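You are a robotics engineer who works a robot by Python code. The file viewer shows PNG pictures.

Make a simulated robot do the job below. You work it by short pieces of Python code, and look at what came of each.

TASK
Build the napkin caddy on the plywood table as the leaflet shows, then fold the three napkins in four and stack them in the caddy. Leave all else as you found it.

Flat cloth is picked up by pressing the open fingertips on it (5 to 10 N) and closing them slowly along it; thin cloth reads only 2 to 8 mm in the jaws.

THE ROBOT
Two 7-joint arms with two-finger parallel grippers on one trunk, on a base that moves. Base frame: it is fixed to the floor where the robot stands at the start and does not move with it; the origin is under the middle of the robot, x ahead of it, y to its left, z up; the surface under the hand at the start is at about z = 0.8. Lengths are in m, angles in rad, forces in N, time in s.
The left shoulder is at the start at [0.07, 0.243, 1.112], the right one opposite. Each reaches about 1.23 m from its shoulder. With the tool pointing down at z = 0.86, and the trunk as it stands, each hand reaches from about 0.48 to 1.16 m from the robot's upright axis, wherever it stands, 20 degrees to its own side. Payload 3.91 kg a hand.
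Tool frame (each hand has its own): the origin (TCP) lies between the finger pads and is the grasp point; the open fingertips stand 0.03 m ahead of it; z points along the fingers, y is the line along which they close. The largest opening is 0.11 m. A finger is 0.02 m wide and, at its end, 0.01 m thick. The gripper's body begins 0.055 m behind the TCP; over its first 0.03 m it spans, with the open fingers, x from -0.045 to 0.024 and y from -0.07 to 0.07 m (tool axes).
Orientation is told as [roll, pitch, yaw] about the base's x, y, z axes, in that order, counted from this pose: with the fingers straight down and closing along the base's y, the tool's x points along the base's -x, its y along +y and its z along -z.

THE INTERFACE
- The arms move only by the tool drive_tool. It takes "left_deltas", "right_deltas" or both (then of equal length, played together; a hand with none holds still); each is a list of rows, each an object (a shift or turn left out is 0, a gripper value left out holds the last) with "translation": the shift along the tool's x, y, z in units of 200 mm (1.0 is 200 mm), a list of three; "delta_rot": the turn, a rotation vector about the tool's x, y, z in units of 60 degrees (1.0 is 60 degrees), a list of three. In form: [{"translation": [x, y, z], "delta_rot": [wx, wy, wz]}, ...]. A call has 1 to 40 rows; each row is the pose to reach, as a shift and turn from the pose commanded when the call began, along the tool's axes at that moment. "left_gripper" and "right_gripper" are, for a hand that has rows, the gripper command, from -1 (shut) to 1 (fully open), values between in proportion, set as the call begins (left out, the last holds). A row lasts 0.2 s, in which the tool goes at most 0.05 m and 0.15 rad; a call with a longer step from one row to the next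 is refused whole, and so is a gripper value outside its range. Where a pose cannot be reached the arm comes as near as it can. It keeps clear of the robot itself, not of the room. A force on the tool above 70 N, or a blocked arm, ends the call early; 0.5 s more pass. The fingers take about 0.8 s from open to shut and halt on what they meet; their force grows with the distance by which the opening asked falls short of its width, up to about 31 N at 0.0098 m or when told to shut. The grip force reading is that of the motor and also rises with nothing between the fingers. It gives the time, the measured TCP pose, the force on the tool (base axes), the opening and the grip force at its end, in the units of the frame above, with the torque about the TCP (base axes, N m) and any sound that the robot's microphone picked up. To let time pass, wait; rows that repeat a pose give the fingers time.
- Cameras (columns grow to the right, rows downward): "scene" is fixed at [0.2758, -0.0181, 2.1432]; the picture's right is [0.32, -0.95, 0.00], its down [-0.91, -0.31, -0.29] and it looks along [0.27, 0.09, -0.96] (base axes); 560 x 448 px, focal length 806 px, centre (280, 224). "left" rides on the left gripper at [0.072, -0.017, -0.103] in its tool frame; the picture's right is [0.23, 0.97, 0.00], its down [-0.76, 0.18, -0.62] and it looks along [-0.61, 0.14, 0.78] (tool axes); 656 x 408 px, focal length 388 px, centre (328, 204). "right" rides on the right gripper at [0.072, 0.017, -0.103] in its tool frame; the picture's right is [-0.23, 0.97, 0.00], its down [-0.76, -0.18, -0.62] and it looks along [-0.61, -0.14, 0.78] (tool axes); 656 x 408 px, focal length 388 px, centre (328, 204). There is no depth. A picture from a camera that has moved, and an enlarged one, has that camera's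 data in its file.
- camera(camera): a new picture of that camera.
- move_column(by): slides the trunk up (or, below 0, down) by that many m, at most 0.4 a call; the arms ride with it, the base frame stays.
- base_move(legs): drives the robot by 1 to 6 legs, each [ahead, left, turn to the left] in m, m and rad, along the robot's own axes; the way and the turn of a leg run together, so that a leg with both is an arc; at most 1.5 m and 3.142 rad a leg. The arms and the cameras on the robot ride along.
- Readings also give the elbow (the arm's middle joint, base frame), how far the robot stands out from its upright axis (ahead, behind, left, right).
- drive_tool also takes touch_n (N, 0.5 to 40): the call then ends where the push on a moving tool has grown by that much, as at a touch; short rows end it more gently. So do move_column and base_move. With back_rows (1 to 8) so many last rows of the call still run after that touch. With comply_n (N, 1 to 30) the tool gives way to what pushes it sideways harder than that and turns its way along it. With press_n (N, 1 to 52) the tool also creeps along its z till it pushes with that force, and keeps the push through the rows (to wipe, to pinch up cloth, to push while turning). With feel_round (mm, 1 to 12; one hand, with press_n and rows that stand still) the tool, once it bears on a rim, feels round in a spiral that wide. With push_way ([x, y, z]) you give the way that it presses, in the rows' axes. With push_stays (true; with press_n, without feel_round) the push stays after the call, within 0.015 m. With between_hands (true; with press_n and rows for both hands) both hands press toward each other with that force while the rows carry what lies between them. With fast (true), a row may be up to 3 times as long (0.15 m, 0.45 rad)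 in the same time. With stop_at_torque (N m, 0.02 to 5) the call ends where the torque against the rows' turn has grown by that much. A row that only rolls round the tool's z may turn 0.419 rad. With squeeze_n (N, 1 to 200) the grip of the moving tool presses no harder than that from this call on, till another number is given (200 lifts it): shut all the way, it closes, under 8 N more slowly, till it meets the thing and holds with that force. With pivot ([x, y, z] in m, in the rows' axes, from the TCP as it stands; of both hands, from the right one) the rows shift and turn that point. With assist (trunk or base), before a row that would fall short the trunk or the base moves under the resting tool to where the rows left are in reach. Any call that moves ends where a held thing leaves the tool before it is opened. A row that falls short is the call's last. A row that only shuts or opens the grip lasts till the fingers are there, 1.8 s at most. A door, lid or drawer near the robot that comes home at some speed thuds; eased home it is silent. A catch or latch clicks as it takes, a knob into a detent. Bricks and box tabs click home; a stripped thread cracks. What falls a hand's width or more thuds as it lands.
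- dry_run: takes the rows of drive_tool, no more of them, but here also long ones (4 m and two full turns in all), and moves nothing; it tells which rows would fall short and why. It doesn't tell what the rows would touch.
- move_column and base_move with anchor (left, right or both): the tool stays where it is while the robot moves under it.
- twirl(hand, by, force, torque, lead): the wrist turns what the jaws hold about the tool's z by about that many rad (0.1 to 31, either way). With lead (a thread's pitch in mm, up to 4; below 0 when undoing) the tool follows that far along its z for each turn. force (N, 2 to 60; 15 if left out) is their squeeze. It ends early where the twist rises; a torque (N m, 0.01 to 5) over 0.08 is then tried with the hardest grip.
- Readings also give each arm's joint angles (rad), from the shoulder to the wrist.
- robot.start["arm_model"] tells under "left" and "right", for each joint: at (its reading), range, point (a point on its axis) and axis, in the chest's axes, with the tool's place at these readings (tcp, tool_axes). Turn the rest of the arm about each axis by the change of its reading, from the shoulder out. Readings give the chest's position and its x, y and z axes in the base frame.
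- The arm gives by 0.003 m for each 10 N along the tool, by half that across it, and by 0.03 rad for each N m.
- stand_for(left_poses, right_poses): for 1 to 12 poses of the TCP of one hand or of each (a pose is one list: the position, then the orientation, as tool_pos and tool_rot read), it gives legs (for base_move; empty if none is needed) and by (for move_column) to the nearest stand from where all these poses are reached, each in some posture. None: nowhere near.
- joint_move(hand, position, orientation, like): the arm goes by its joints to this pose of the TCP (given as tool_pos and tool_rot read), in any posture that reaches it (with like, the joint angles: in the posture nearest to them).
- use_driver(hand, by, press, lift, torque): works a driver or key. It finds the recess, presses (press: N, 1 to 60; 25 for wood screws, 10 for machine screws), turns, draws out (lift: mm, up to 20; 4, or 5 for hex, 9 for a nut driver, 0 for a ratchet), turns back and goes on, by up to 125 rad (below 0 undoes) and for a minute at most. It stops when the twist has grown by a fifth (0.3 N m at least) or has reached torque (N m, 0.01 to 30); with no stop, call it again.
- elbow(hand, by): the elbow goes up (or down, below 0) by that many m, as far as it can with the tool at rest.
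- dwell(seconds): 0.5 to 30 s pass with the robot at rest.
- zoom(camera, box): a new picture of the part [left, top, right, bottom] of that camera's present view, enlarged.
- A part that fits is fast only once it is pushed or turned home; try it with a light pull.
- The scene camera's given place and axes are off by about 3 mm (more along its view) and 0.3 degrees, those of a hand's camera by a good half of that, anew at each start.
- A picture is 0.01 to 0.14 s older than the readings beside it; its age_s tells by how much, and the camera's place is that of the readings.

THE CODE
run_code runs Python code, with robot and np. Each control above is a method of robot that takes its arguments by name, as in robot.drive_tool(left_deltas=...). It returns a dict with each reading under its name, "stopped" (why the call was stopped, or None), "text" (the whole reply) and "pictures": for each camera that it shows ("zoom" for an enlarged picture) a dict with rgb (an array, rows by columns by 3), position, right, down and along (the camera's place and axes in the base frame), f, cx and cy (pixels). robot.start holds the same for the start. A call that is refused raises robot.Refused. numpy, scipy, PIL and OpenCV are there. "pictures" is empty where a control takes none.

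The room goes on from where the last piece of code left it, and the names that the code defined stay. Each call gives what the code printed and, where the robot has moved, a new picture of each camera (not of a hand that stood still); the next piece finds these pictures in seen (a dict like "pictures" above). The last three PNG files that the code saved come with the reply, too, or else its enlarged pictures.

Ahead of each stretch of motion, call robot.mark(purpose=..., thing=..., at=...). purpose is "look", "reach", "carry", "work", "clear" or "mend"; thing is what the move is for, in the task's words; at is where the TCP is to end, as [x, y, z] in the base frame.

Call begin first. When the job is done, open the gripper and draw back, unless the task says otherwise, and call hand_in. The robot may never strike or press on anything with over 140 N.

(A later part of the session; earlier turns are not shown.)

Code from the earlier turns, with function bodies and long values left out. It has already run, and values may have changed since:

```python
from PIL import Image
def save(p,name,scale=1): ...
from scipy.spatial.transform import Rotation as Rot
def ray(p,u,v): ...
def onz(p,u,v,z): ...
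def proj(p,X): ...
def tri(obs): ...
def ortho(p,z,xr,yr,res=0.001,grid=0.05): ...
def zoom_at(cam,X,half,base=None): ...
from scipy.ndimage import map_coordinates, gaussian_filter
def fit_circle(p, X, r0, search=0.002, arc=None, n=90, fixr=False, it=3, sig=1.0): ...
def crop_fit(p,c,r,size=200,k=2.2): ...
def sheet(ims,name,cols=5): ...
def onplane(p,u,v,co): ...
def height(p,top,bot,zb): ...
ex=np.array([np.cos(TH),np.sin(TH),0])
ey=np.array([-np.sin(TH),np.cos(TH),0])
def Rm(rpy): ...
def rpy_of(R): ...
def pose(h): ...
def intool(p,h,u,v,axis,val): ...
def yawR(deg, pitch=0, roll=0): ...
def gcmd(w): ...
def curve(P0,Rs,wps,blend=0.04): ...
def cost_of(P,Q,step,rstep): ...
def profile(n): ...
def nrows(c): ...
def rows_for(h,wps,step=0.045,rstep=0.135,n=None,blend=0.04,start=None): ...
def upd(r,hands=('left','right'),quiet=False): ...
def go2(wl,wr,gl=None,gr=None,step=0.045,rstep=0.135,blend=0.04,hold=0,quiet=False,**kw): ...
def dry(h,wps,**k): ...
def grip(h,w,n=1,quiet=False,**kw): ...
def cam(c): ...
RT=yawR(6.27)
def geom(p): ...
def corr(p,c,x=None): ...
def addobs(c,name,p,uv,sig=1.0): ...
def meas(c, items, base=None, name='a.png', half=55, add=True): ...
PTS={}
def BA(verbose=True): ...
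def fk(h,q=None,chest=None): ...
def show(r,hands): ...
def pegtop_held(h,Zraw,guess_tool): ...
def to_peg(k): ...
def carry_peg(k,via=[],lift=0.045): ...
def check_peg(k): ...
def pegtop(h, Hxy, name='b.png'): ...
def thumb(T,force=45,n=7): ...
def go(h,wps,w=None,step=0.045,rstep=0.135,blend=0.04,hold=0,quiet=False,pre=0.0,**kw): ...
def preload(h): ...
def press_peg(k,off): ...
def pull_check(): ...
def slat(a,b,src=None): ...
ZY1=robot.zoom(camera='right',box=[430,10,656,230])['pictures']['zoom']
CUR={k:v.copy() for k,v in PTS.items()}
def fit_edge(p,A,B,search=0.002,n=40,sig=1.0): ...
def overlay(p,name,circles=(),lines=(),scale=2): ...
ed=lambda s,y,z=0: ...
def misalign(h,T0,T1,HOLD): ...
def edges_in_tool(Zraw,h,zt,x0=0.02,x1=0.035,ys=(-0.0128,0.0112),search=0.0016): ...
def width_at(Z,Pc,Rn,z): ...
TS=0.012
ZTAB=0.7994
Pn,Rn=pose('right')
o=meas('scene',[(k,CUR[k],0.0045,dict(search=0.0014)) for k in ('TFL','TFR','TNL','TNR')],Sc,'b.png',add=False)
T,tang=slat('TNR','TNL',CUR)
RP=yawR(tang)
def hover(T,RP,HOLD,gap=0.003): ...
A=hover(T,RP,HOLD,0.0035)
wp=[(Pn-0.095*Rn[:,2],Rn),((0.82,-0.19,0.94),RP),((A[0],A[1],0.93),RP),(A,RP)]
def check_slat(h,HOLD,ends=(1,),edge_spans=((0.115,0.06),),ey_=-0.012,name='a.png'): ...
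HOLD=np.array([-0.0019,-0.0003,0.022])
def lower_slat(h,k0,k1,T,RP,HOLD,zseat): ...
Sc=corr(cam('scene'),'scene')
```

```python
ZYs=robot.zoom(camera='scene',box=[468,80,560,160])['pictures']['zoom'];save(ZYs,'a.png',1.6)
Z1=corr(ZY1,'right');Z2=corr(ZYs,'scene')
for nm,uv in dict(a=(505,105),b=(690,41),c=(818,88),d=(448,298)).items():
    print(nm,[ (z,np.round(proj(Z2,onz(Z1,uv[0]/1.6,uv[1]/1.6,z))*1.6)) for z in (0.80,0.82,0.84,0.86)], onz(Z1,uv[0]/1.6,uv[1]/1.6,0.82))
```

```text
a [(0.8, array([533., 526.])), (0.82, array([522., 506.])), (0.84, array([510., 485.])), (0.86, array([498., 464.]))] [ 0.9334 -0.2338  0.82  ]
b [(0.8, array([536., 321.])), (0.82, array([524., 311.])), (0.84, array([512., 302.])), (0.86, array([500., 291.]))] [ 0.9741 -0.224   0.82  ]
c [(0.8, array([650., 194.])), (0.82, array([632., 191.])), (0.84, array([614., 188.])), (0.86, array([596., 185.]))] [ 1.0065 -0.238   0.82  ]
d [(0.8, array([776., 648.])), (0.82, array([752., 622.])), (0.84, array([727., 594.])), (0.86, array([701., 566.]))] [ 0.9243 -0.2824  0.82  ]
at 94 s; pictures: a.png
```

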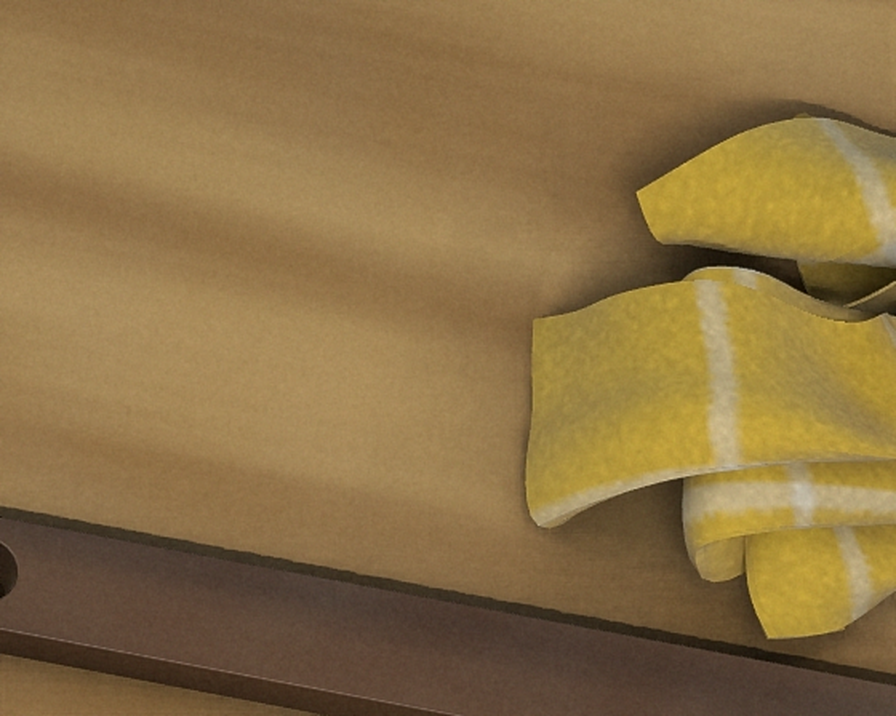

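```python
C,ang=slat('d2R','d2L');RS=yawR(ang);G=np.array([C[0],C[1],0.8335])-RS@[0,-0.0008,0];print(G,ang)
Pn,Rn=pose('right')
robot.mark(purpose='clear',thing='light slat',at=[Pn[0],Pn[1],0.925])
grip('right',0.035,quiet=True)
robot.mark(purpose='reach',thing='dark slat',at=list(G))
r=go('right',[((Pn[0],Pn[1],0.93),Rn),((G[0]-0.02,G[1],0.93),RS),((G[0],G[1],0.875),RS),(G,RS)],step=0.042,blend=0.025,hold=1)
Sc=cam('scene')
o=meas('scene',[(k,CUR[k],0.0045,dict(search=0.0009)) for k in ('TFL','TFR','TNL','TNR')],Sc,'b.png',add=False);CUR.update(o)
```

```text
[ 0.9038 -0.2408  0.8335] -82.69715421409104
t=97.9 stopped=None
 right pos [0.9047, -0.2409, 0.8348] rpy [  0.2   0.3 -82.8] F [0.2, -0.3, -0.4] T [0.03, 0.03, 0.0] w 0.0348 gf 0.0 q [ 1.27  0.61 -1.68  1.27 -1.74  1.22 -0.99]
 elbows [[0.513, -0.52, 1.206]] chest z 1.3481
TFL [0.7164 0.1166 0.866 ] d 10.04 e 0.067
TFR [ 0.7375 -0.0914  0.866 ] d 9.04 e 0.054
TNL [0.5091 0.094  0.866 ] d 9.05 e 0.038
TNR [ 0.5305 -0.1122  0.866 ] d 10.02 e 0.117
at 98 s; pictures: scene, right, b.png
```

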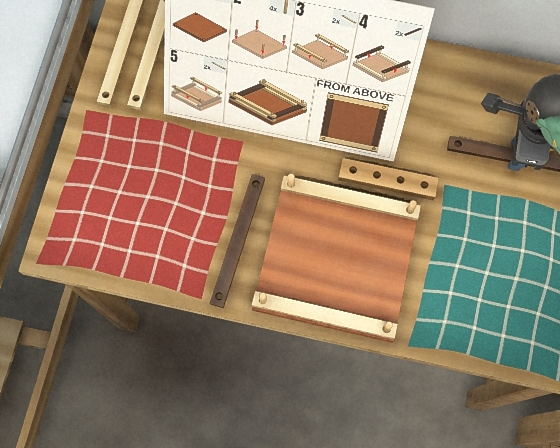

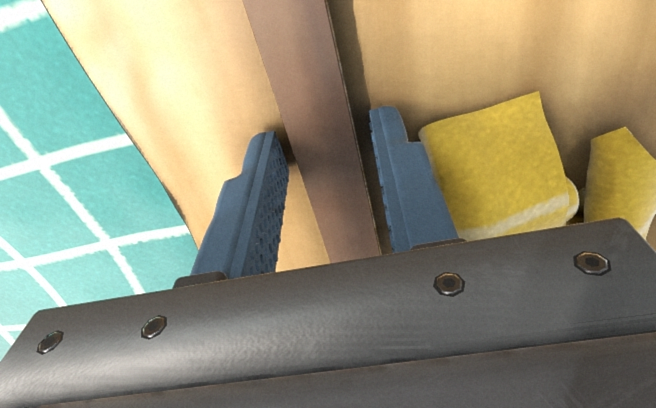

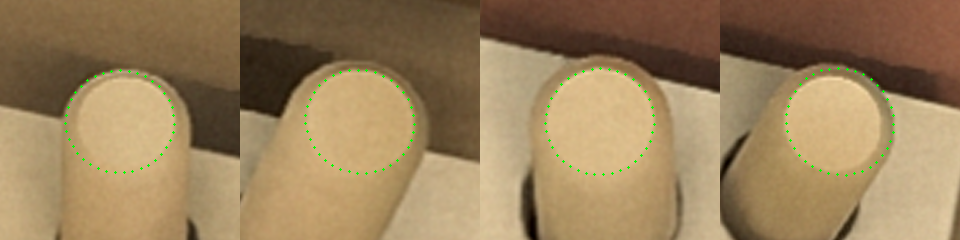

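```python
def fit_top(p,X,r=0.0045,rng=0.0025):
    img=gaussian_filter(p['rgb'].astype(float).mean(-1),0.7);th=np.linspace(0,2*np.pi,48,endpoint=False);U=np.stack([np.cos(th),np.sin(th),0*th],-1)
    best=np.array(X,float)
    for rg,st in ((rng,0.00015),(0.0002,0.00003)):
        g=np.arange(-rg,rg+1e-9,st);Cs=best+np.stack(np.meshgrid(g,g,[0],indexing='ij'),-1).reshape(-1,3)
        def I(rr):
            uv=proj(p,Cs[:,None,:]+U*rr);return map_coordinates(img,[uv[...,1]-0.5,uv[...,0]-0.5],order=1,mode='nearest')
        d=I(r-0.0003)-I(r+0.0003);sc=np.sqrt(np.clip(d,0,25)).mean(1)-np.clip(-d,0,25).mean(1)*0.3
        best=Cs[sc.argmax()]
    return best
def pegs(keys=('TFL','TFR','TNL','TNR'),name='b.png'):
    Sc=corr(cam('scene'),'scene');ims=[]
    for k in keys:
        Z=corr(zoom_at('scene',CUR[k],46,Sc),'scene');c=fit_top(Z,CUR[k]);print(k,c,np.round((c-CUR[k])*1000,1));CUR[k]=c;ims.append(crop_fit(Z,c,0.0045,200))
    sheet(ims,name,len(keys))
pegs()
r=grip('right',0)
Pn,Rn=pose('right')
o=meas('scene',[('d2L',PTS['d2L'],0.0068)],None,'c.png',add=False);t=Rn.T@(o['d2L']-Pn);print('hole in tool',t)
HOLD=np.array([t[0]-0.104,-0.0006,t[2]]);print(HOLD)
T,tang=slat('TFR','TNR',CUR);RP=yawR(tang);A=hover(T,RP,HOLD,0.0035);print(T,tang)
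robot.mark(purpose='carry',thing='dark slat onto the right pegs',at=[A[0],A[1],0.864])
wp=[((Pn[0],Pn[1],0.925),Rn),((0.76,-0.2,0.93),yawR(-50)),((A[0],A[1],0.925),RP),(A,RP)]
r=go('right',wp,step=0.04,blend=0.03,hold=1)
```

```text
TFL [0.7163 0.1161 0.866 ] [-0.  -0.6  0. ]
TFR [ 0.7376 -0.0914  0.866 ] [ 0.1 -0.   0. ]
TNL [0.5092 0.094  0.866 ] [0. 0. 0.]
TNR [ 0.5301 -0.1116  0.866 ] [-0.4  0.6  0. ]
t=98.7 stopped=None
 right pos [0.9045, -0.2409, 0.8344] rpy [  0.1   0.3 -82.8] F [-0.1, -0.2, -0.4] T [0.03, 0.0, 0.0] w 0.0228 gf 31.0 q [ 1.27  0.61 -1.68  1.27 -1.74  1.22 -0.99]
 extra {'left_mean force': [-0.34, 0.18, -0.48], 'right_mean force': [0.09, -0.12, -0.4]}
 elbows [[0.513, -0.52, 1.206]] chest z 1.3481
d2L [ 0.8905 -0.1384  0.8114] d 13.76 e 0.053
hole in tool [ 0.1034 -0.001   0.0235]
[-0.0006 -0.0006  0.0235]
[ 0.6339 -0.1015  0.866 ] 5.556503557133251
t=102.6 stopped=None
 right pos [0.6321, -0.1013, 0.9046] rpy [0.  0.1 5.6] F [-0.1, 0.0, -0.8] T [0.01, 0.0, 0.01] w 0.0228 gf 31.4 q [ 1.38  0.7  -1.84  2.01 -1.89  1.28 -1.86]
 elbows [[0.497, -0.563, 1.254]] chest z 1.347
at 103 s; pictures: scene, right, b.png, c.png
```

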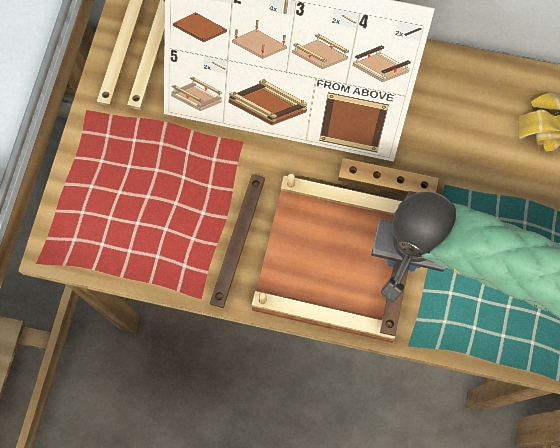

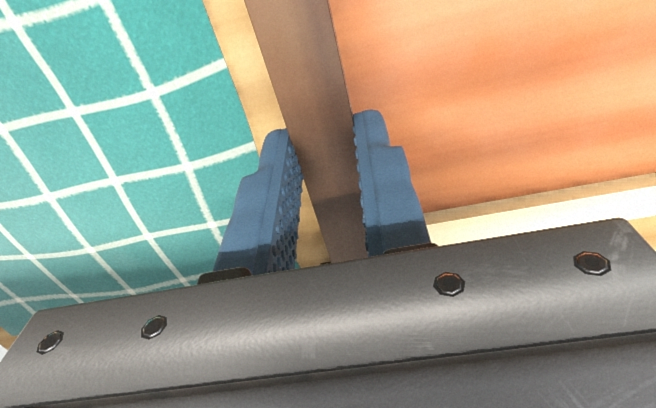

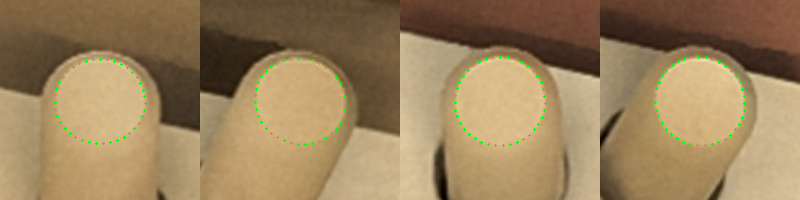

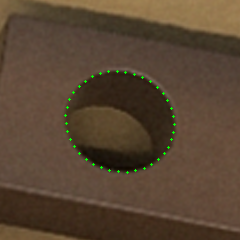

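```python
out=check_slat('right',HOLD,(1,),((0.115,0.075),),ey_=0.012)
misalign('right',CUR['TFR'],CUR['TNR'],HOLD)
```

```text
end 1 hole in tool [0.1036 0.0004 0.0235] d 13.84 e 0.087
 edge [0.1144 0.0125 0.0235] [0.0744 0.0125 0.0235] 0.069
hole - peg (mm) [-0.9 -0.4 15.3] [-1.4 -0.3 14.9]
at 103 s; pictures: a.png
```

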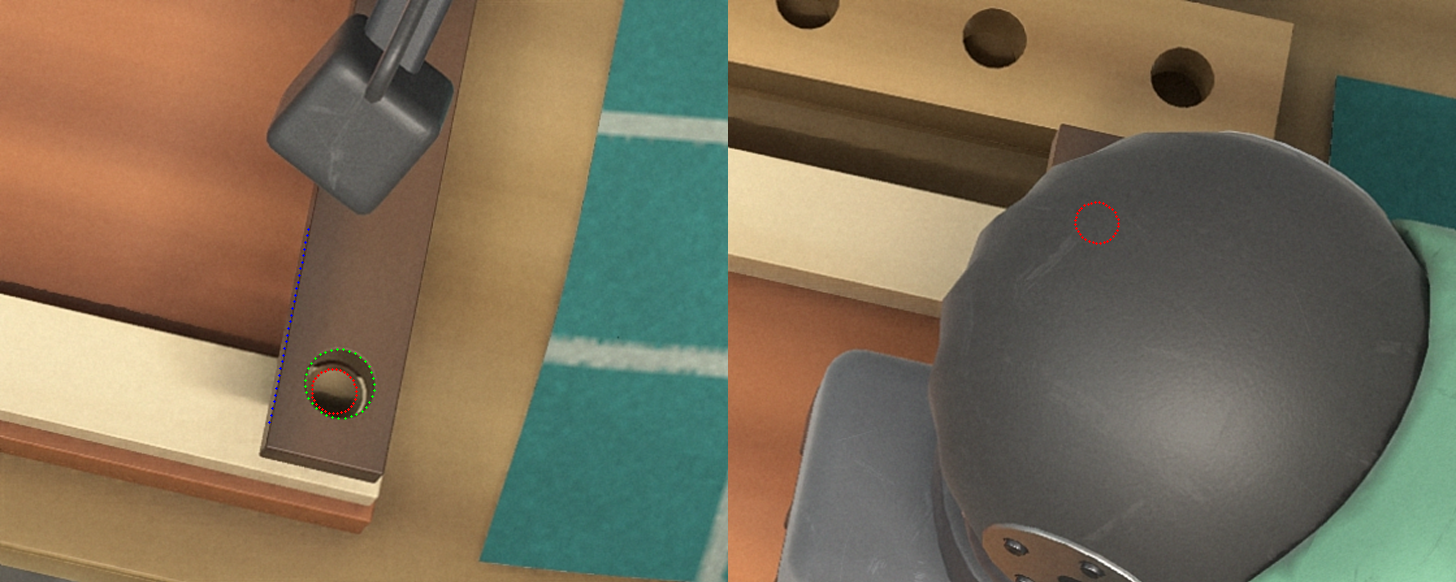

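```python
HOLD=np.array([-0.0004,0.0004,0.0235])
def lower_slat(h,k0,k1,T,RP,HOLD,zseat,tol=0.0016):
    A=hover(T,RP,HOLD,0.002)
    if misalign(h,CUR[k0],CUR[k1],HOLD)>tol:
        go(h,[(A,RP)],hold=1,quiet=True)
        if misalign(h,CUR[k0],CUR[k1],HOLD)>0.002: print('not aligned');return
    B=np.array([A[0],A[1],zseat+TS+HOLD[2]-0.005])
    robot.mark(purpose='work',thing='slat down over the pegs',at=list(B+[0,0,0.005]))
    r=go(h,[(A-[0,0,0.001],RP),(B,RP)],step=0.005,blend=0.001,touch_n=7)
    print('slat bottom at',pose(h)[0][2]-HOLD[2]-TS,'seat',zseat);misalign(h,CUR[k0],CUR[k1],HOLD)
lower_slat('right','TFR','TNR',T,RP,HOLD,0.8291)
Sc=corr(cam('scene'),'scene');save(zoom_at('scene',CUR['TNR']-[0,0.0,0.03],46,Sc),'a.png',1.6)
```

```text
hole - peg (mm) [-1.2  0.5 15.3] [-1.7  0.7 14.9]
hole - peg (mm) [ 0.7 -0.4 14. ] [ 0.1 -0.2 13.2]
t=105.8 stopped=stopped in row 11 (right hand): the force on the tool changed by as much as was asked; the commanded pose now lies on the row's line, as far along as the tool got
 right pos [0.634, -0.102, 0.8639] rpy [-0.4 -0.1  5.6] F [0.3, 0.0, 0.7] T [0.02, 0.18, 0.0] w 0.0228 gf 30.9 q [ 1.33  0.68 -1.86  1.97 -1.94  1.25 -1.86]
 extra {'stopped in row 11 (right hand)': "the force on the tool changed by as much as was asked; the commanded pose now lies on the row's line, as far along as the tool got"}
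 elbows [[0.497, -0.556, 1.232]] chest z 1.3469
slat bottom at 0.8284 seat 0.8291
hole - peg (mm) [  0.8  -0.3 -25.8] [  0.3  -0.2 -25.4]
at 106 s; pictures: scene, right, a.png
```

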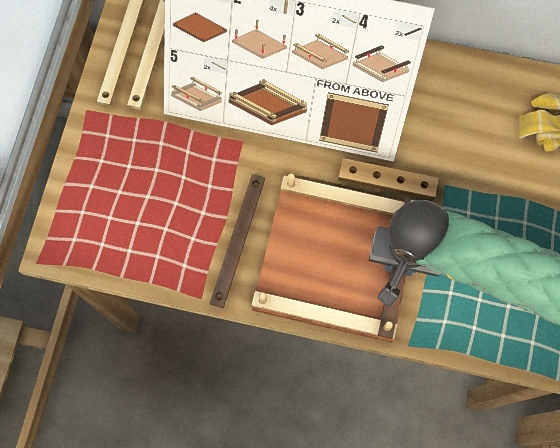

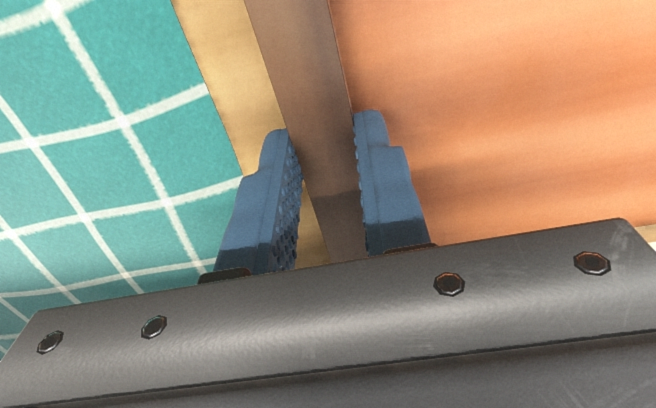

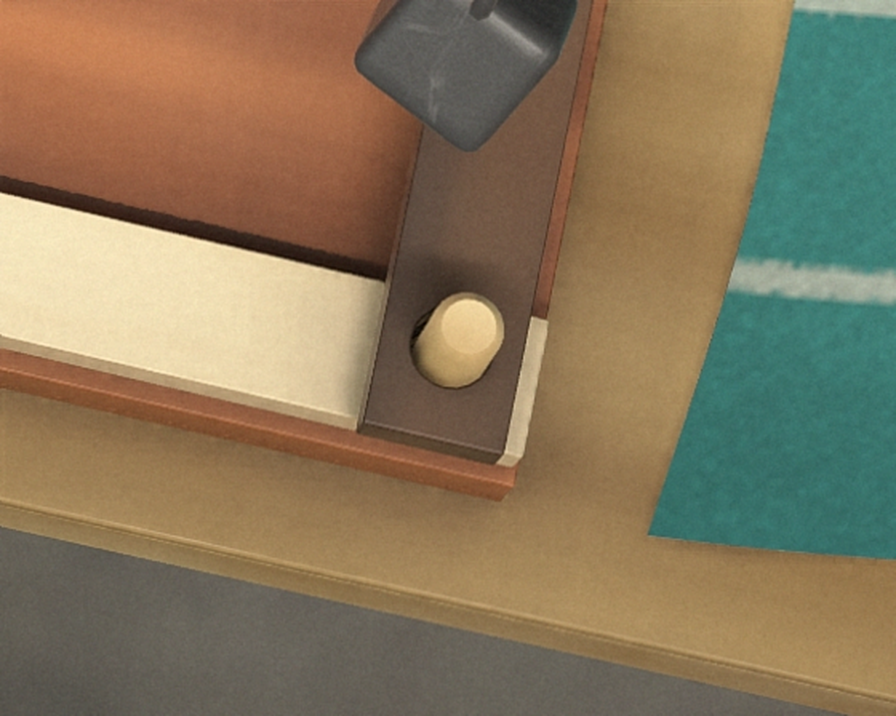

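```python
C,ang=slat('d1F','d1N');RS=yawR(ang);G=np.array([C[0],C[1],0.8335]);print(G,ang)
Pn,Rn=pose('right')
robot.mark(purpose='clear',thing='dark slat',at=[Pn[0],Pn[1],0.91])
grip('right',0.036,quiet=True)
robot.mark(purpose='reach',thing='dark slat',at=list(G))
r=go('right',[((Pn[0],Pn[1],0.905),Rn),((G[0],G[1],0.905),RS),(G,RS)],step=0.04,blend=0.02,hold=1)
pegs(('TFL','TNL'))
save(robot.zoom(camera='right',box=[190,0,470,250])['pictures']['zoom'],'a.png',1.2)
```

```text
[0.5984 0.1717 0.8335] 2.360727967165807
t=109.2 stopped=None
 right pos [0.598, 0.172, 0.8339] rpy [-0.1  0.2  2.2] F [-0.1, -0.3, -0.2] T [0.04, -0.01, 0.01] w 0.0358 gf 0.1 q [ 1.25  0.2  -1.83  1.73 -1.95  1.32 -1.56]
 elbows [[0.577, -0.312, 1.169]] chest z 1.3465
TFL [0.7176 0.1154 0.866 ] [ 1.3 -0.7  0. ]
TNL [0.5092 0.0941 0.866 ] [0.  0.1 0. ]
at 109 s; pictures: scene, right, b.png, a.png
```

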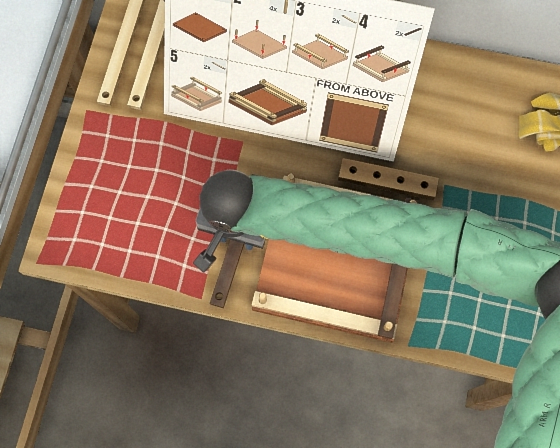

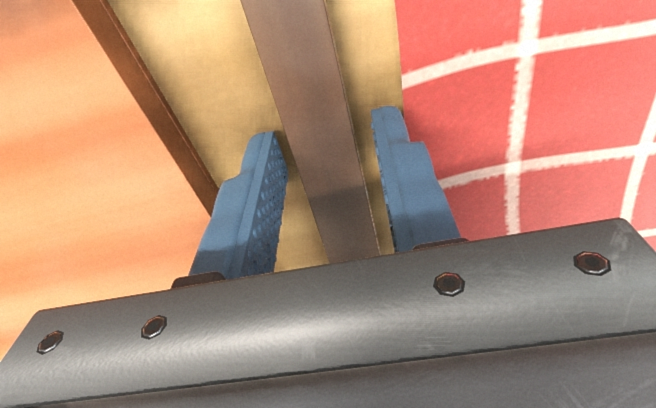

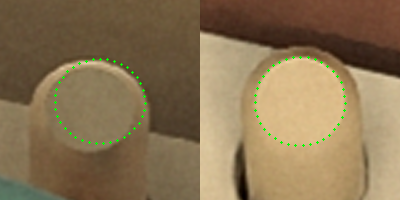

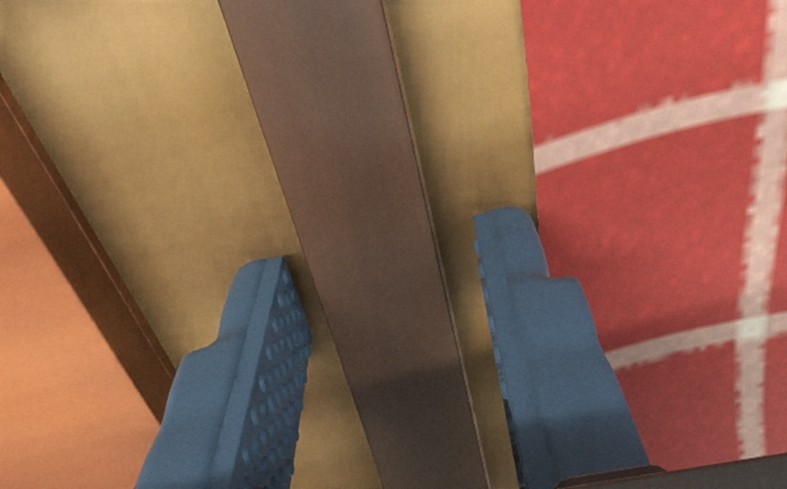

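```python
CUR['TFL']=np.array([0.7163,0.1161,0.866])
r=grip('right',0,quiet=True);print(r['right_grip_width'])
Pn,Rn=pose('right')
o=meas('scene',[('d1N',PTS['d1N'],0.0069)],None,'c.png',add=False);t=Rn.T@(o['d1N']-Pn);print('hole in tool',t)
HOLD=np.array([t[0]-0.104,t[1],t[2]]);print(HOLD)
T,tang=slat('TFL','TNL',CUR);RP=yawR(tang);A=hover(T,RP,HOLD,0.0035);print(T,tang)
robot.mark(purpose='carry',thing='dark slat onto the left pegs',at=[A[0],A[1],0.864])
wp=[((Pn[0],Pn[1],0.918),Rn),((A[0],A[1],0.918),RP),(A,RP)]
r=go('right',wp,step=0.028,blend=0.02,hold=1)
out=check_slat('right',HOLD,(1,),((0.115,0.075),),ey_=0.012)
misalign('right',CUR['TFL'],CUR['TNL'],HOLD)
```

```text
0.0228
d1N [0.4947 0.1677 0.8114] d 13.89 e 0.082
hole in tool [0.1039 0.0004 0.0232]
[-0.0001  0.0004  0.0232]
[0.6127 0.1051 0.866 ] 6.057463330945596
t=111.8 stopped=None
 right pos [0.6119, 0.1041, 0.9041] rpy [-0.1 -0.1  6.2] F [0.0, -0.3, -0.8] T [0.04, 0.01, 0.01] w 0.0228 gf 31.1 q [ 1.34  0.33 -1.8   1.87 -1.89  1.35 -1.65]
 elbows [[0.577, -0.385, 1.219]] chest z 1.3465
end 1 hole in tool [0.1039 0.0004 0.0232] d 13.86 e 0.085
 edge [0.1149 0.0123 0.0232] [0.0749 0.0126 0.0232] 0.066
hole - peg (mm) [-0.6 -0.9 14.7] [-0.9 -0.5 15.1]
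at 112 s; pictures: scene, right, c.png, a.png
```

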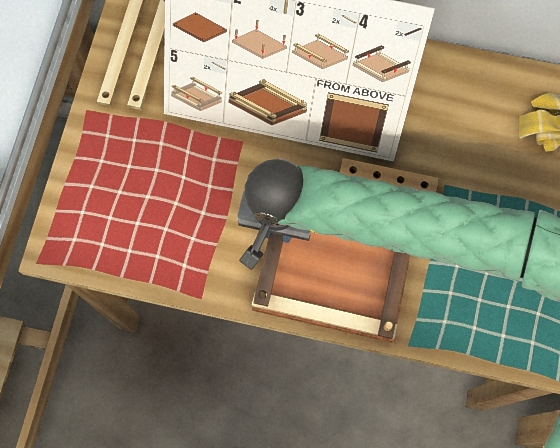

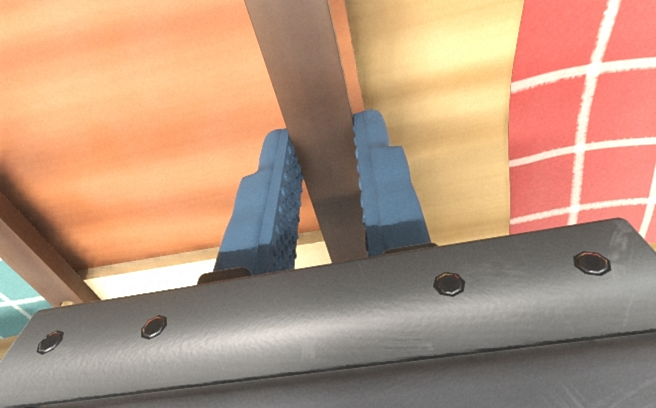

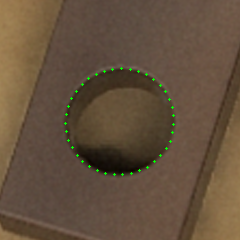

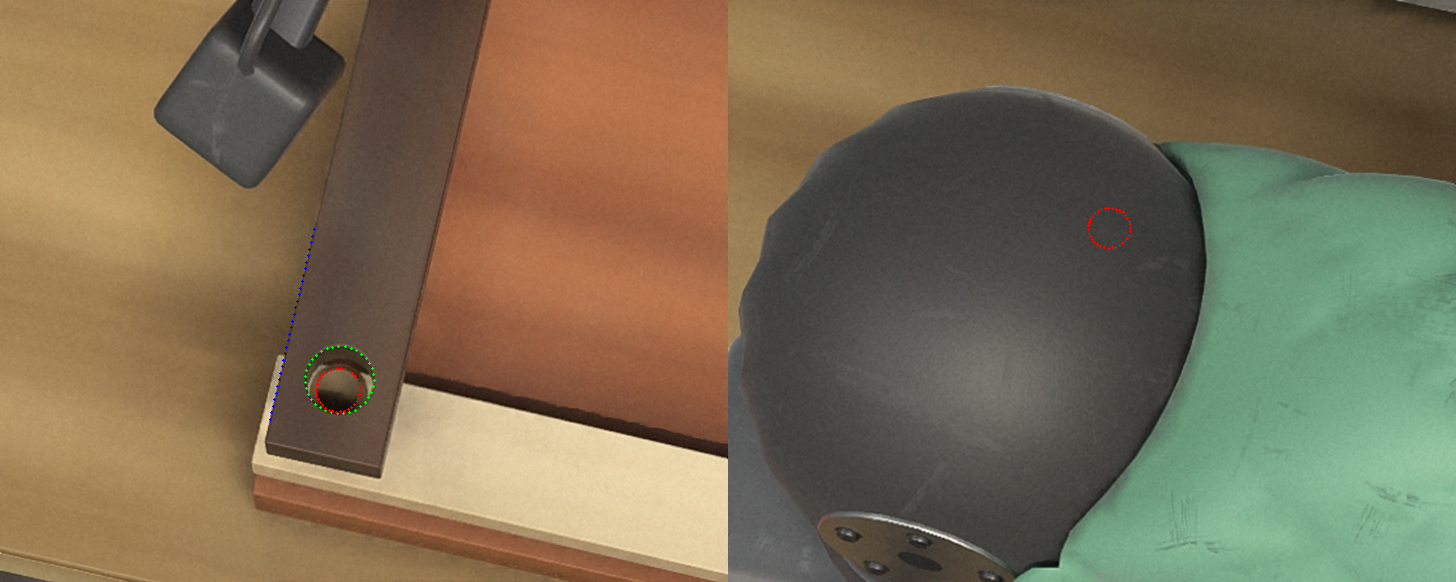

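```python
lower_slat('right','TFL','TNL',T,RP,HOLD,0.8291)
Sc=corr(cam('scene'),'scene');save(zoom_at('scene',CUR['TNL']-[0,0.0,0.03],46,Sc),'a.png',1.4)
```

```text
hole - peg (mm) [-0.6 -0.9 14.7] [-0.9 -0.5 15.1]
t=114.6 stopped=stopped in row 11 (right hand): the force on the tool changed by as much as was asked; the commanded pose now lies on the row's line, as far along as the tool got
 right pos [0.6135, 0.1053, 0.8642] rpy [0.2 0.2 6.1] F [-0.8, -2.0, 1.2] T [-0.1, 0.16, -0.03] w 0.0228 gf 30.9 q [ 1.3   0.32 -1.82  1.82 -1.92  1.32 -1.67]
 extra {'stopped in row 11 (right hand)': "the force on the tool changed by as much as was asked; the commanded pose now lies on the row's line, as far along as the tool got"}
 elbows [[0.572, -0.379, 1.196]] chest z 1.3465
slat bottom at 0.8289507653283965 seat 0.8291
hole - peg (mm) [  0.9   0.6 -24.6] [  0.6   0.7 -25.5]
at 115 s; pictures: scene, right, a.png
```

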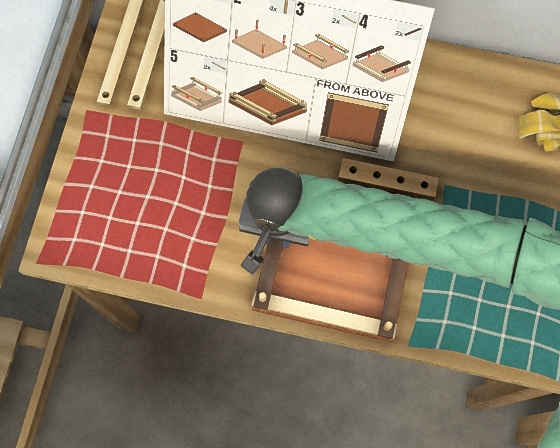

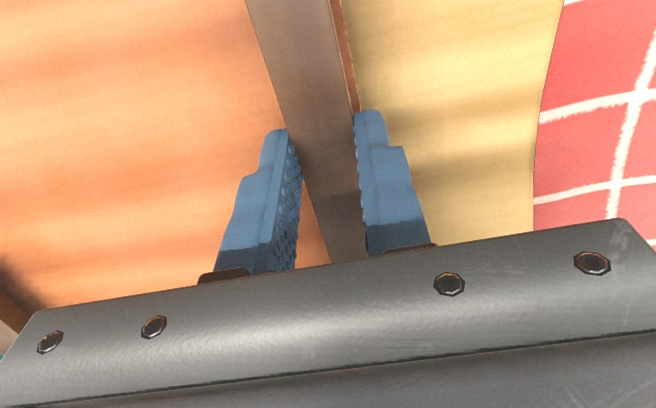

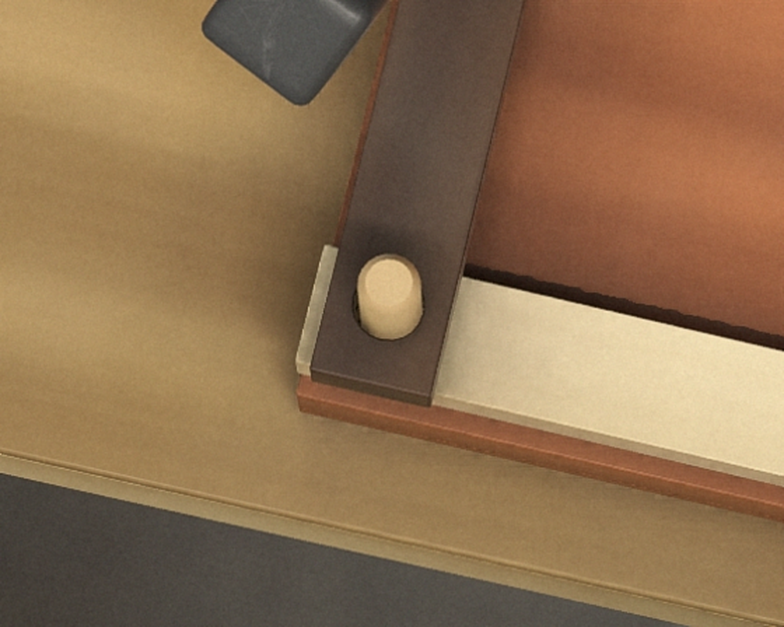

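```python
Pn,Rn=pose('right');Pl,Rl=pose('left')
C,ang=slat('l1F','l1N');RS=yawR(ang);print(C,ang)
robot.mark(purpose='clear',thing='dark slat',at=[0.70,-0.30,1.0])
grip('right',0.036,quiet=True)
robot.mark(purpose='reach',thing='light slat',at=[C[0],C[1],0.8335])
r=go2([((0.825,0.49,1.15),RS),((0.835,0.494,0.97),RS)],[((Pn[0],Pn[1],0.935),Rn),((0.70,-0.30,1.0),RT)],gl=0.036,blend=0.04)
```

```text
[0.8783 0.4978 0.8114] 5.010233344926073
t=119.1 stopped=None
 left pos [0.8339, 0.4926, 0.9727] rpy [-0.1 -0.1  5.2] F [0.0, 0.0, -0.1] T [-0.01, -0.01, 0.01] w 0.0362 gf 0.1 q [ 1.28  1.03 -1.48  1.5   1.43 -1.39  0.57]
 right pos [0.699, -0.3004, 0.9994] rpy [ 0.  -0.4  6.1] F [0.2, -0.1, -0.3] T [0.02, 0.03, 0.01] w 0.0358 gf 0.1 q [ 1.48  1.02 -1.76  1.97 -1.73  1.34 -2.27]
 elbows [[0.37, 0.686, 1.261], [0.3841, -0.683, 1.312]] chest z 1.3466
at 119 s; pictures: scene, right, left
```

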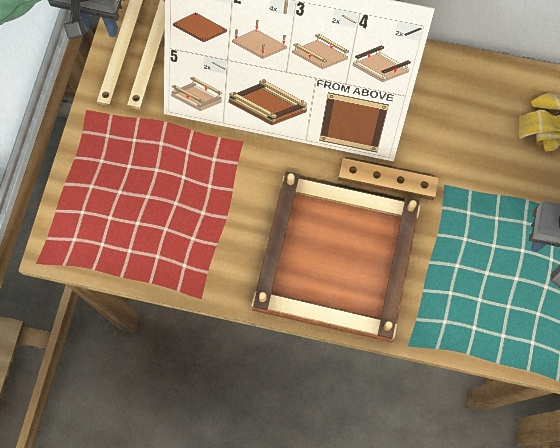

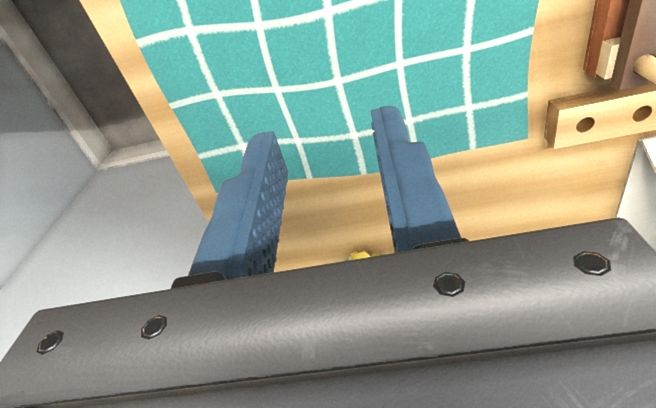

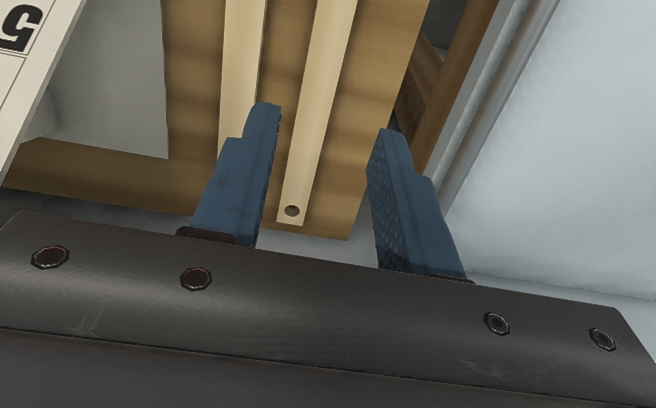

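```python
VL=cam('left');o=meas('left',[('l1F',PTS['l1F'],0.0068)],VL,'a.png');print(o['l1F']-PTS['l1F'])
pegs()
VLc=corr(VL,'left');Sc=corr(cam('scene'),'scene')
print('foot plate corner',onz(VLc,169,159,ZTAB)@np.c_[ex,ey],onz(VLc,160,0,ZTAB)@np.c_[ex,ey])
BLc=onz(Sc,163,114,ZTAB);BRc=onz(Sc,393,160,ZTAB);print(BLc@np.c_[ex,ey],BRc@np.c_[ex,ey])
# board's left edge: rays of the left camera cut with the board's plane
nb=ex*np.sin(np.radians(64.2))-np.array([0,0,np.cos(np.radians(64.2))])
for uv in [(84,0),(0,181)]:
    o_,d_=ray(VLc,*uv);X=o_+d_*((BLc-o_)@nb)/(d_@nb);print(X@np.c_[ex,ey],X[2])
print('l2',slat('l2F','l2N')[0]@np.c_[ex,ey])
```

```text
l1F [0.9818 0.5066 0.8114] d 13.59 e 0.046
[-0.0001 -0.0003  0.    ]
TFL [0.7166 0.1166 0.866 ] [0.3 0.5 0. ]
TFR [ 0.7379 -0.0909  0.866 ] [0.3 0.5 0. ]
TNL [0.5095 0.0945 0.866 ] [0.3 0.3 0. ]
TNR [ 0.5302 -0.1113  0.866 ] [0.1 0.3 0. ]
foot plate corner [1.0071 0.2875] [0.8845 0.2869]
[0.8146 0.2936] [ 0.8185 -0.1281]
[0.8635 0.2914] 0.9006272518288962
[0.9002 0.2957] 0.9765587906257159
l2 [0.933  0.3435]
at 119 s; pictures: a.png, b.png
```

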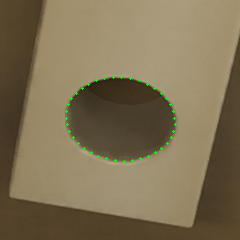

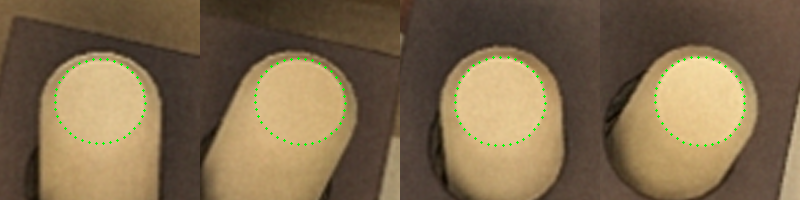

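```python
def TF(a,b,z): return a*ex+b*ey+np.array([0,0,z])
def tf(P): return np.array([P@ex,P@ey,P[2]])
G=np.array([C[0],C[1],0.8335])
r=go('left',[((G[0],G[1],0.885),RS),(G,RS)],step=0.035,blend=0.03,hold=1)
save(robot.zoom(camera='left',box=[190,0,470,250])['pictures']['zoom'],'a.png',1.2)
r=grip('left',0)
Pn,Rn=pose('left')
o=meas('scene',[('l1N',PTS['l1N'],0.0068)],None,'c.png',add=False);t=Rn.T@(o['l1N']-Pn);print('hole in tool',t)
HOLD=np.array([t[0]-0.104,t[1],t[2]]);print(HOLD)
T,tang=slat('TFL','TFR',CUR);RP=yawR(tang);A=hover(T,RP,HOLD,0.0035);print(T,tang)
wp=[((Pn[0],Pn[1],0.925),Rn),(TF(0.68,0.36,0.93),yawR(15)),(TF(0.66,0.12,0.93),yawR(70)),((A[0],A[1],0.925),RP),(A,RP)]
def slat_clear(h,wp,HOLD):
    P,Q=curve(*pose(h),wp,0.03);m=1
    for p,R in zip(P[::5],Q[::5].as_matrix()):
        for s in np.linspace(-0.12,0.12,7):
            q=tf(p+R@(HOLD+[s,0,0.012]))
            if -0.15<q[1]<0.31: m=min(m,0.815+(q[2]-ZTAB)/2.07-q[0])
    return m
print('clearance to the leaflet',slat_clear('left',wp,HOLD));dry('left',wp)
```

```text
t=120.6 stopped=None
 left pos [0.8781, 0.4985, 0.8328] rpy [0.3 0.1 4.8] F [0.1, 0.2, -0.2] T [-0.03, 0.01, 0.01] w 0.0362 gf 0.1 q [ 1.16  0.87 -1.52  1.22  1.4  -1.24  0.45]
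 elbows [[0.417, 0.632, 1.2]] chest z 1.346
t=121.4 stopped=None
 left pos [0.8783, 0.4984, 0.8332] rpy [0.2 0.2 4.8] F [0.1, 0.3, 0.0] T [-0.06, -0.02, 0.01] w 0.0228 gf 31.1 q [ 1.16  0.87 -1.52  1.22  1.4  -1.24  0.45]
 extra {'left_mean force': [0.02, 0.29, 0.01], 'right_mean force': [0.0, -0.29, -0.31]}
 elbows [[0.417, 0.632, 1.2]] chest z 1.346
l1N [0.7744 0.4899 0.8114] d 13.64 e 0.054
hole in tool [0.1041 0.0002 0.0223]
[0.0001 0.0002 0.0223]
[0.7272 0.0128 0.866 ] 95.85852504419454
clearance to the leaflet 0.09630029595190892
every row is in reach
at 121 s; pictures: scene, left, a.png, c.png
```

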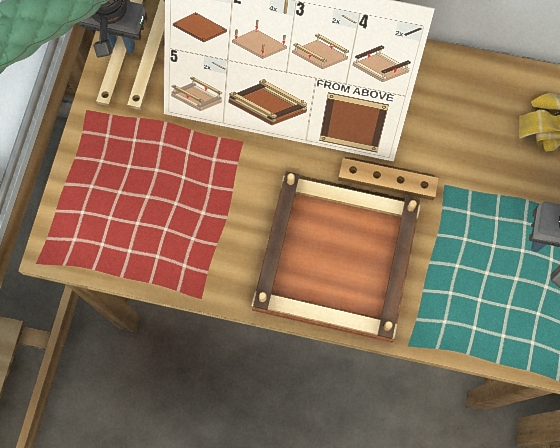

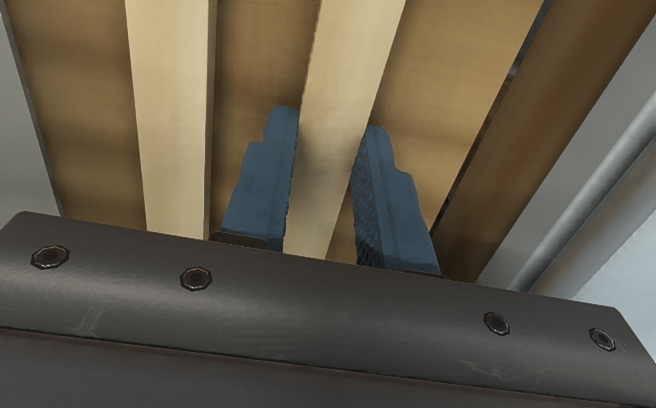

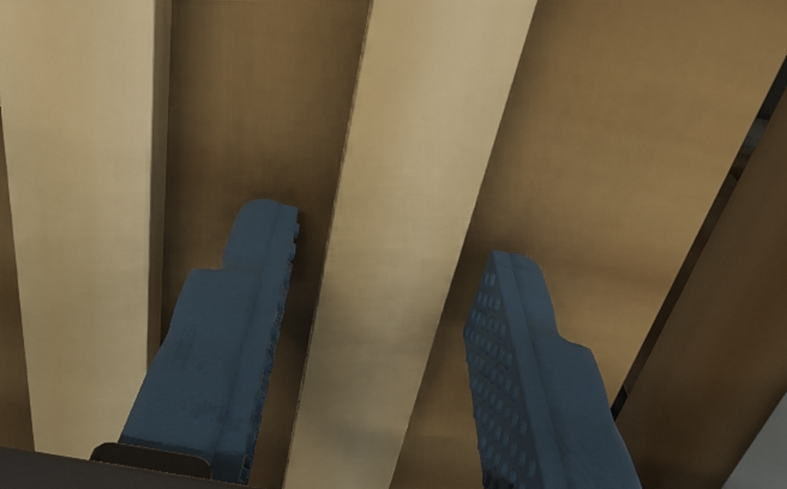

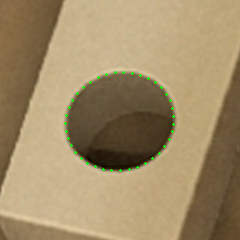

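```python
wp=[((Pn[0],Pn[1],0.925),Rn),(TF(0.73,0.37,0.93),yawR(20)),(TF(0.70,0.12,0.93),yawR(72)),((A[0],A[1],0.925),RP),(A,RP)]
print(slat_clear('left',wp,HOLD))
robot.mark(purpose='carry',thing='light slat onto the far pegs',at=[A[0],A[1],0.875])
r=go('left',wp,step=0.04,blend=0.03,hold=1)
out=check_slat('left',HOLD,(1,),((0.115,0.05),(-0.04,-0.08)),ey_=0.012)
misalign('left',CUR['TFL'],CUR['TFR'],HOLD)
```

```text
0.06290171384716037
t=127.0 stopped=None
 left pos [0.7276, 0.014, 0.9028] rpy [-0.1  0.  95.7] F [-0.2, 0.2, -1.3] T [-0.02, 0.0, -0.01] w 0.0228 gf 31.2 q [ 1.11  0.5  -1.45  1.74  1.15 -1.52  2.89]
 elbows [[0.513, 0.472, 1.136]] chest z 1.3476
end 1 hole in tool [ 0.1031 -0.0008  0.0223] d 13.63 e 0.049
 edge [0.1151 0.0112 0.0223] [0.0501 0.0117 0.0223] 0.038
 edge [-0.0399  0.0124  0.0223] [-0.0799  0.0126  0.0223] 0.036
hole - peg (mm) [-0.1  1.2 14.6] [ 0.6  0.8 14.5]
at 127 s; pictures: scene, left, a.png
```

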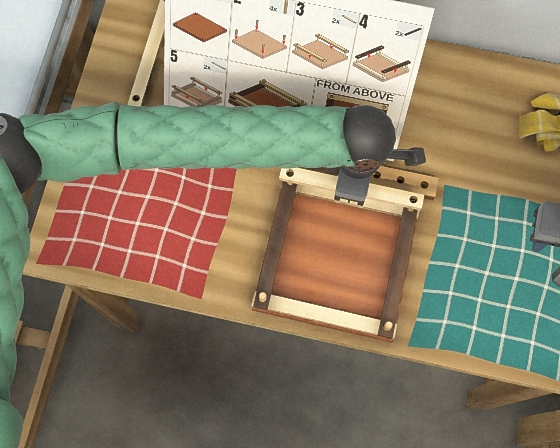

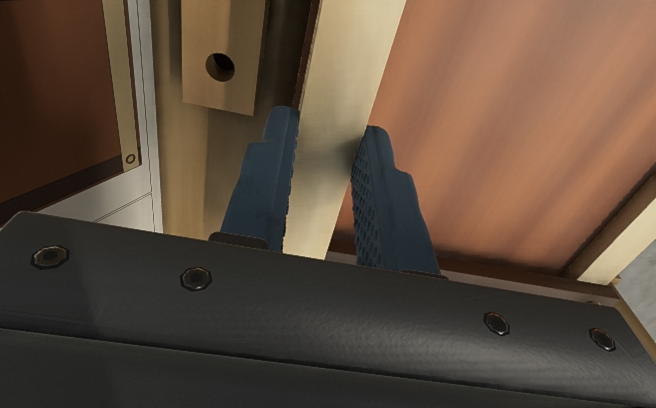

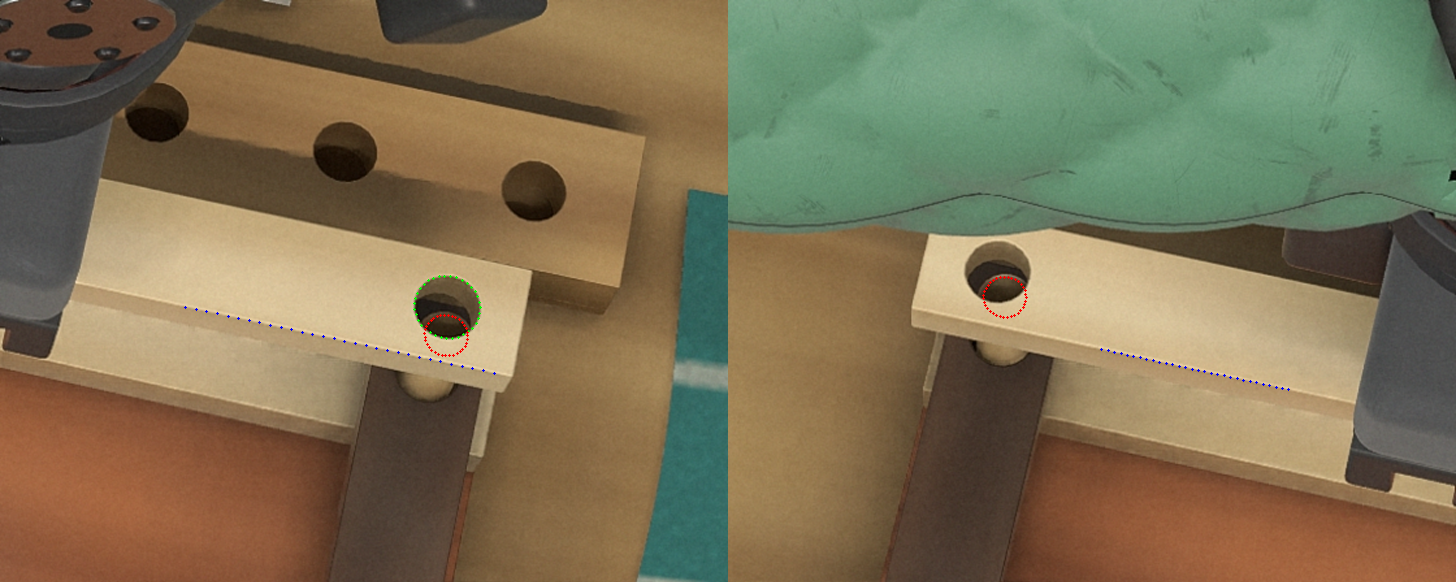

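```python
out=check_slat('left',HOLD,(1,-1),(),ey_=0.012)
def lower_slat2(h,k0,k1,out,zseat,tol=0.0016):
    a,b=out[1],out[-1];H=(a+b)/2;dy=np.arctan2(a[1]-b[1],a[0]-b[0]);Pn,Rn=pose(h)
    T0,T1=CUR[k0],CUR[k1]
    if (Rn.T@(T0-T1))[0]<0: T0,T1=T1,T0
    d=T1-T0;RP=yawR(np.degrees(np.arctan2(d[1],d[0])))@Rot.from_rotvec([0,0,-dy]).as_matrix();T=(T0+T1)/2
    def mis():
        Pn,Rn=pose(h);e0=Pn+Rn@a-T0;e1=Pn+Rn@b-T1;print('hole - peg (mm)',np.round(e0*1000,1),np.round(e1*1000,1));return max(np.linalg.norm(e0[:2]),np.linalg.norm(e1[:2]))
    A=hover(T,RP,H,0.002)
    if mis()>tol:
        go(h,[(A,RP)],hold=1,quiet=True)
        if mis()>0.002: print('not aligned');return
    B=np.array([A[0],A[1],zseat+TS+H[2]-0.005])
    robot.mark(purpose='work',thing='slat down over the pegs',at=list(B+[0,0,0.005]))
    r=go(h,[(A-[0,0,0.001],RP),(B,RP)],step=0.005,blend=0.001,touch_n=7)
    print('slat bottom at',pose(h)[0][2]-H[2]-TS,'seat',zseat);mis()
lower_slat2('left','TFL','TFR',out,0.8411)
Sc=corr(cam('scene'),'scene');Image.fromarray(np.hstack([zoom_at('scene',CUR[k]-[0,0.0,0.01],46,Sc)['rgb'] for k in ('TFL','TFR')])).save('a.png')
```

```text
end 1 hole in tool [ 0.1031 -0.0008  0.0223] d 13.63 e 0.053
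end -1 hole in tool [-0.1049  0.0008  0.0223] d 13.68 e 0.046
hole - peg (mm) [ 0.7  2.4 14.6] [-0.2  1.7 14.5]
hole - peg (mm) [ 0.  -0.3 13.5] [-0.9 -1.  13.4]
t=129.8 stopped=stopped in row 8 (left hand): the force on the tool changed by as much as was asked; the commanded pose now lies on the row's line, as far along as the tool got
 left pos [0.7274, 0.0114, 0.8754] rpy [ 0.   0.  95.2] F [-0.1, 0.5, -0.4] T [-0.07, -0.01, -0.01] w 0.0228 gf 31.3 q [ 1.09  0.49 -1.46  1.71  1.12 -1.5   2.87]
 extra {'stopped in row 8 (left hand)': "the force on the tool changed by as much as was asked; the commanded pose now lies on the row's line, as far along as the tool got"}
 elbows [[0.508, 0.466, 1.121]] chest z 1.3473
slat bottom at 0.8411461547937091 seat 0.8411
hole - peg (mm) [ -0.3  -0.3 -12.8] [  0.4  -0.8 -12.9]
at 130 s; pictures: scene, left, a.png
```

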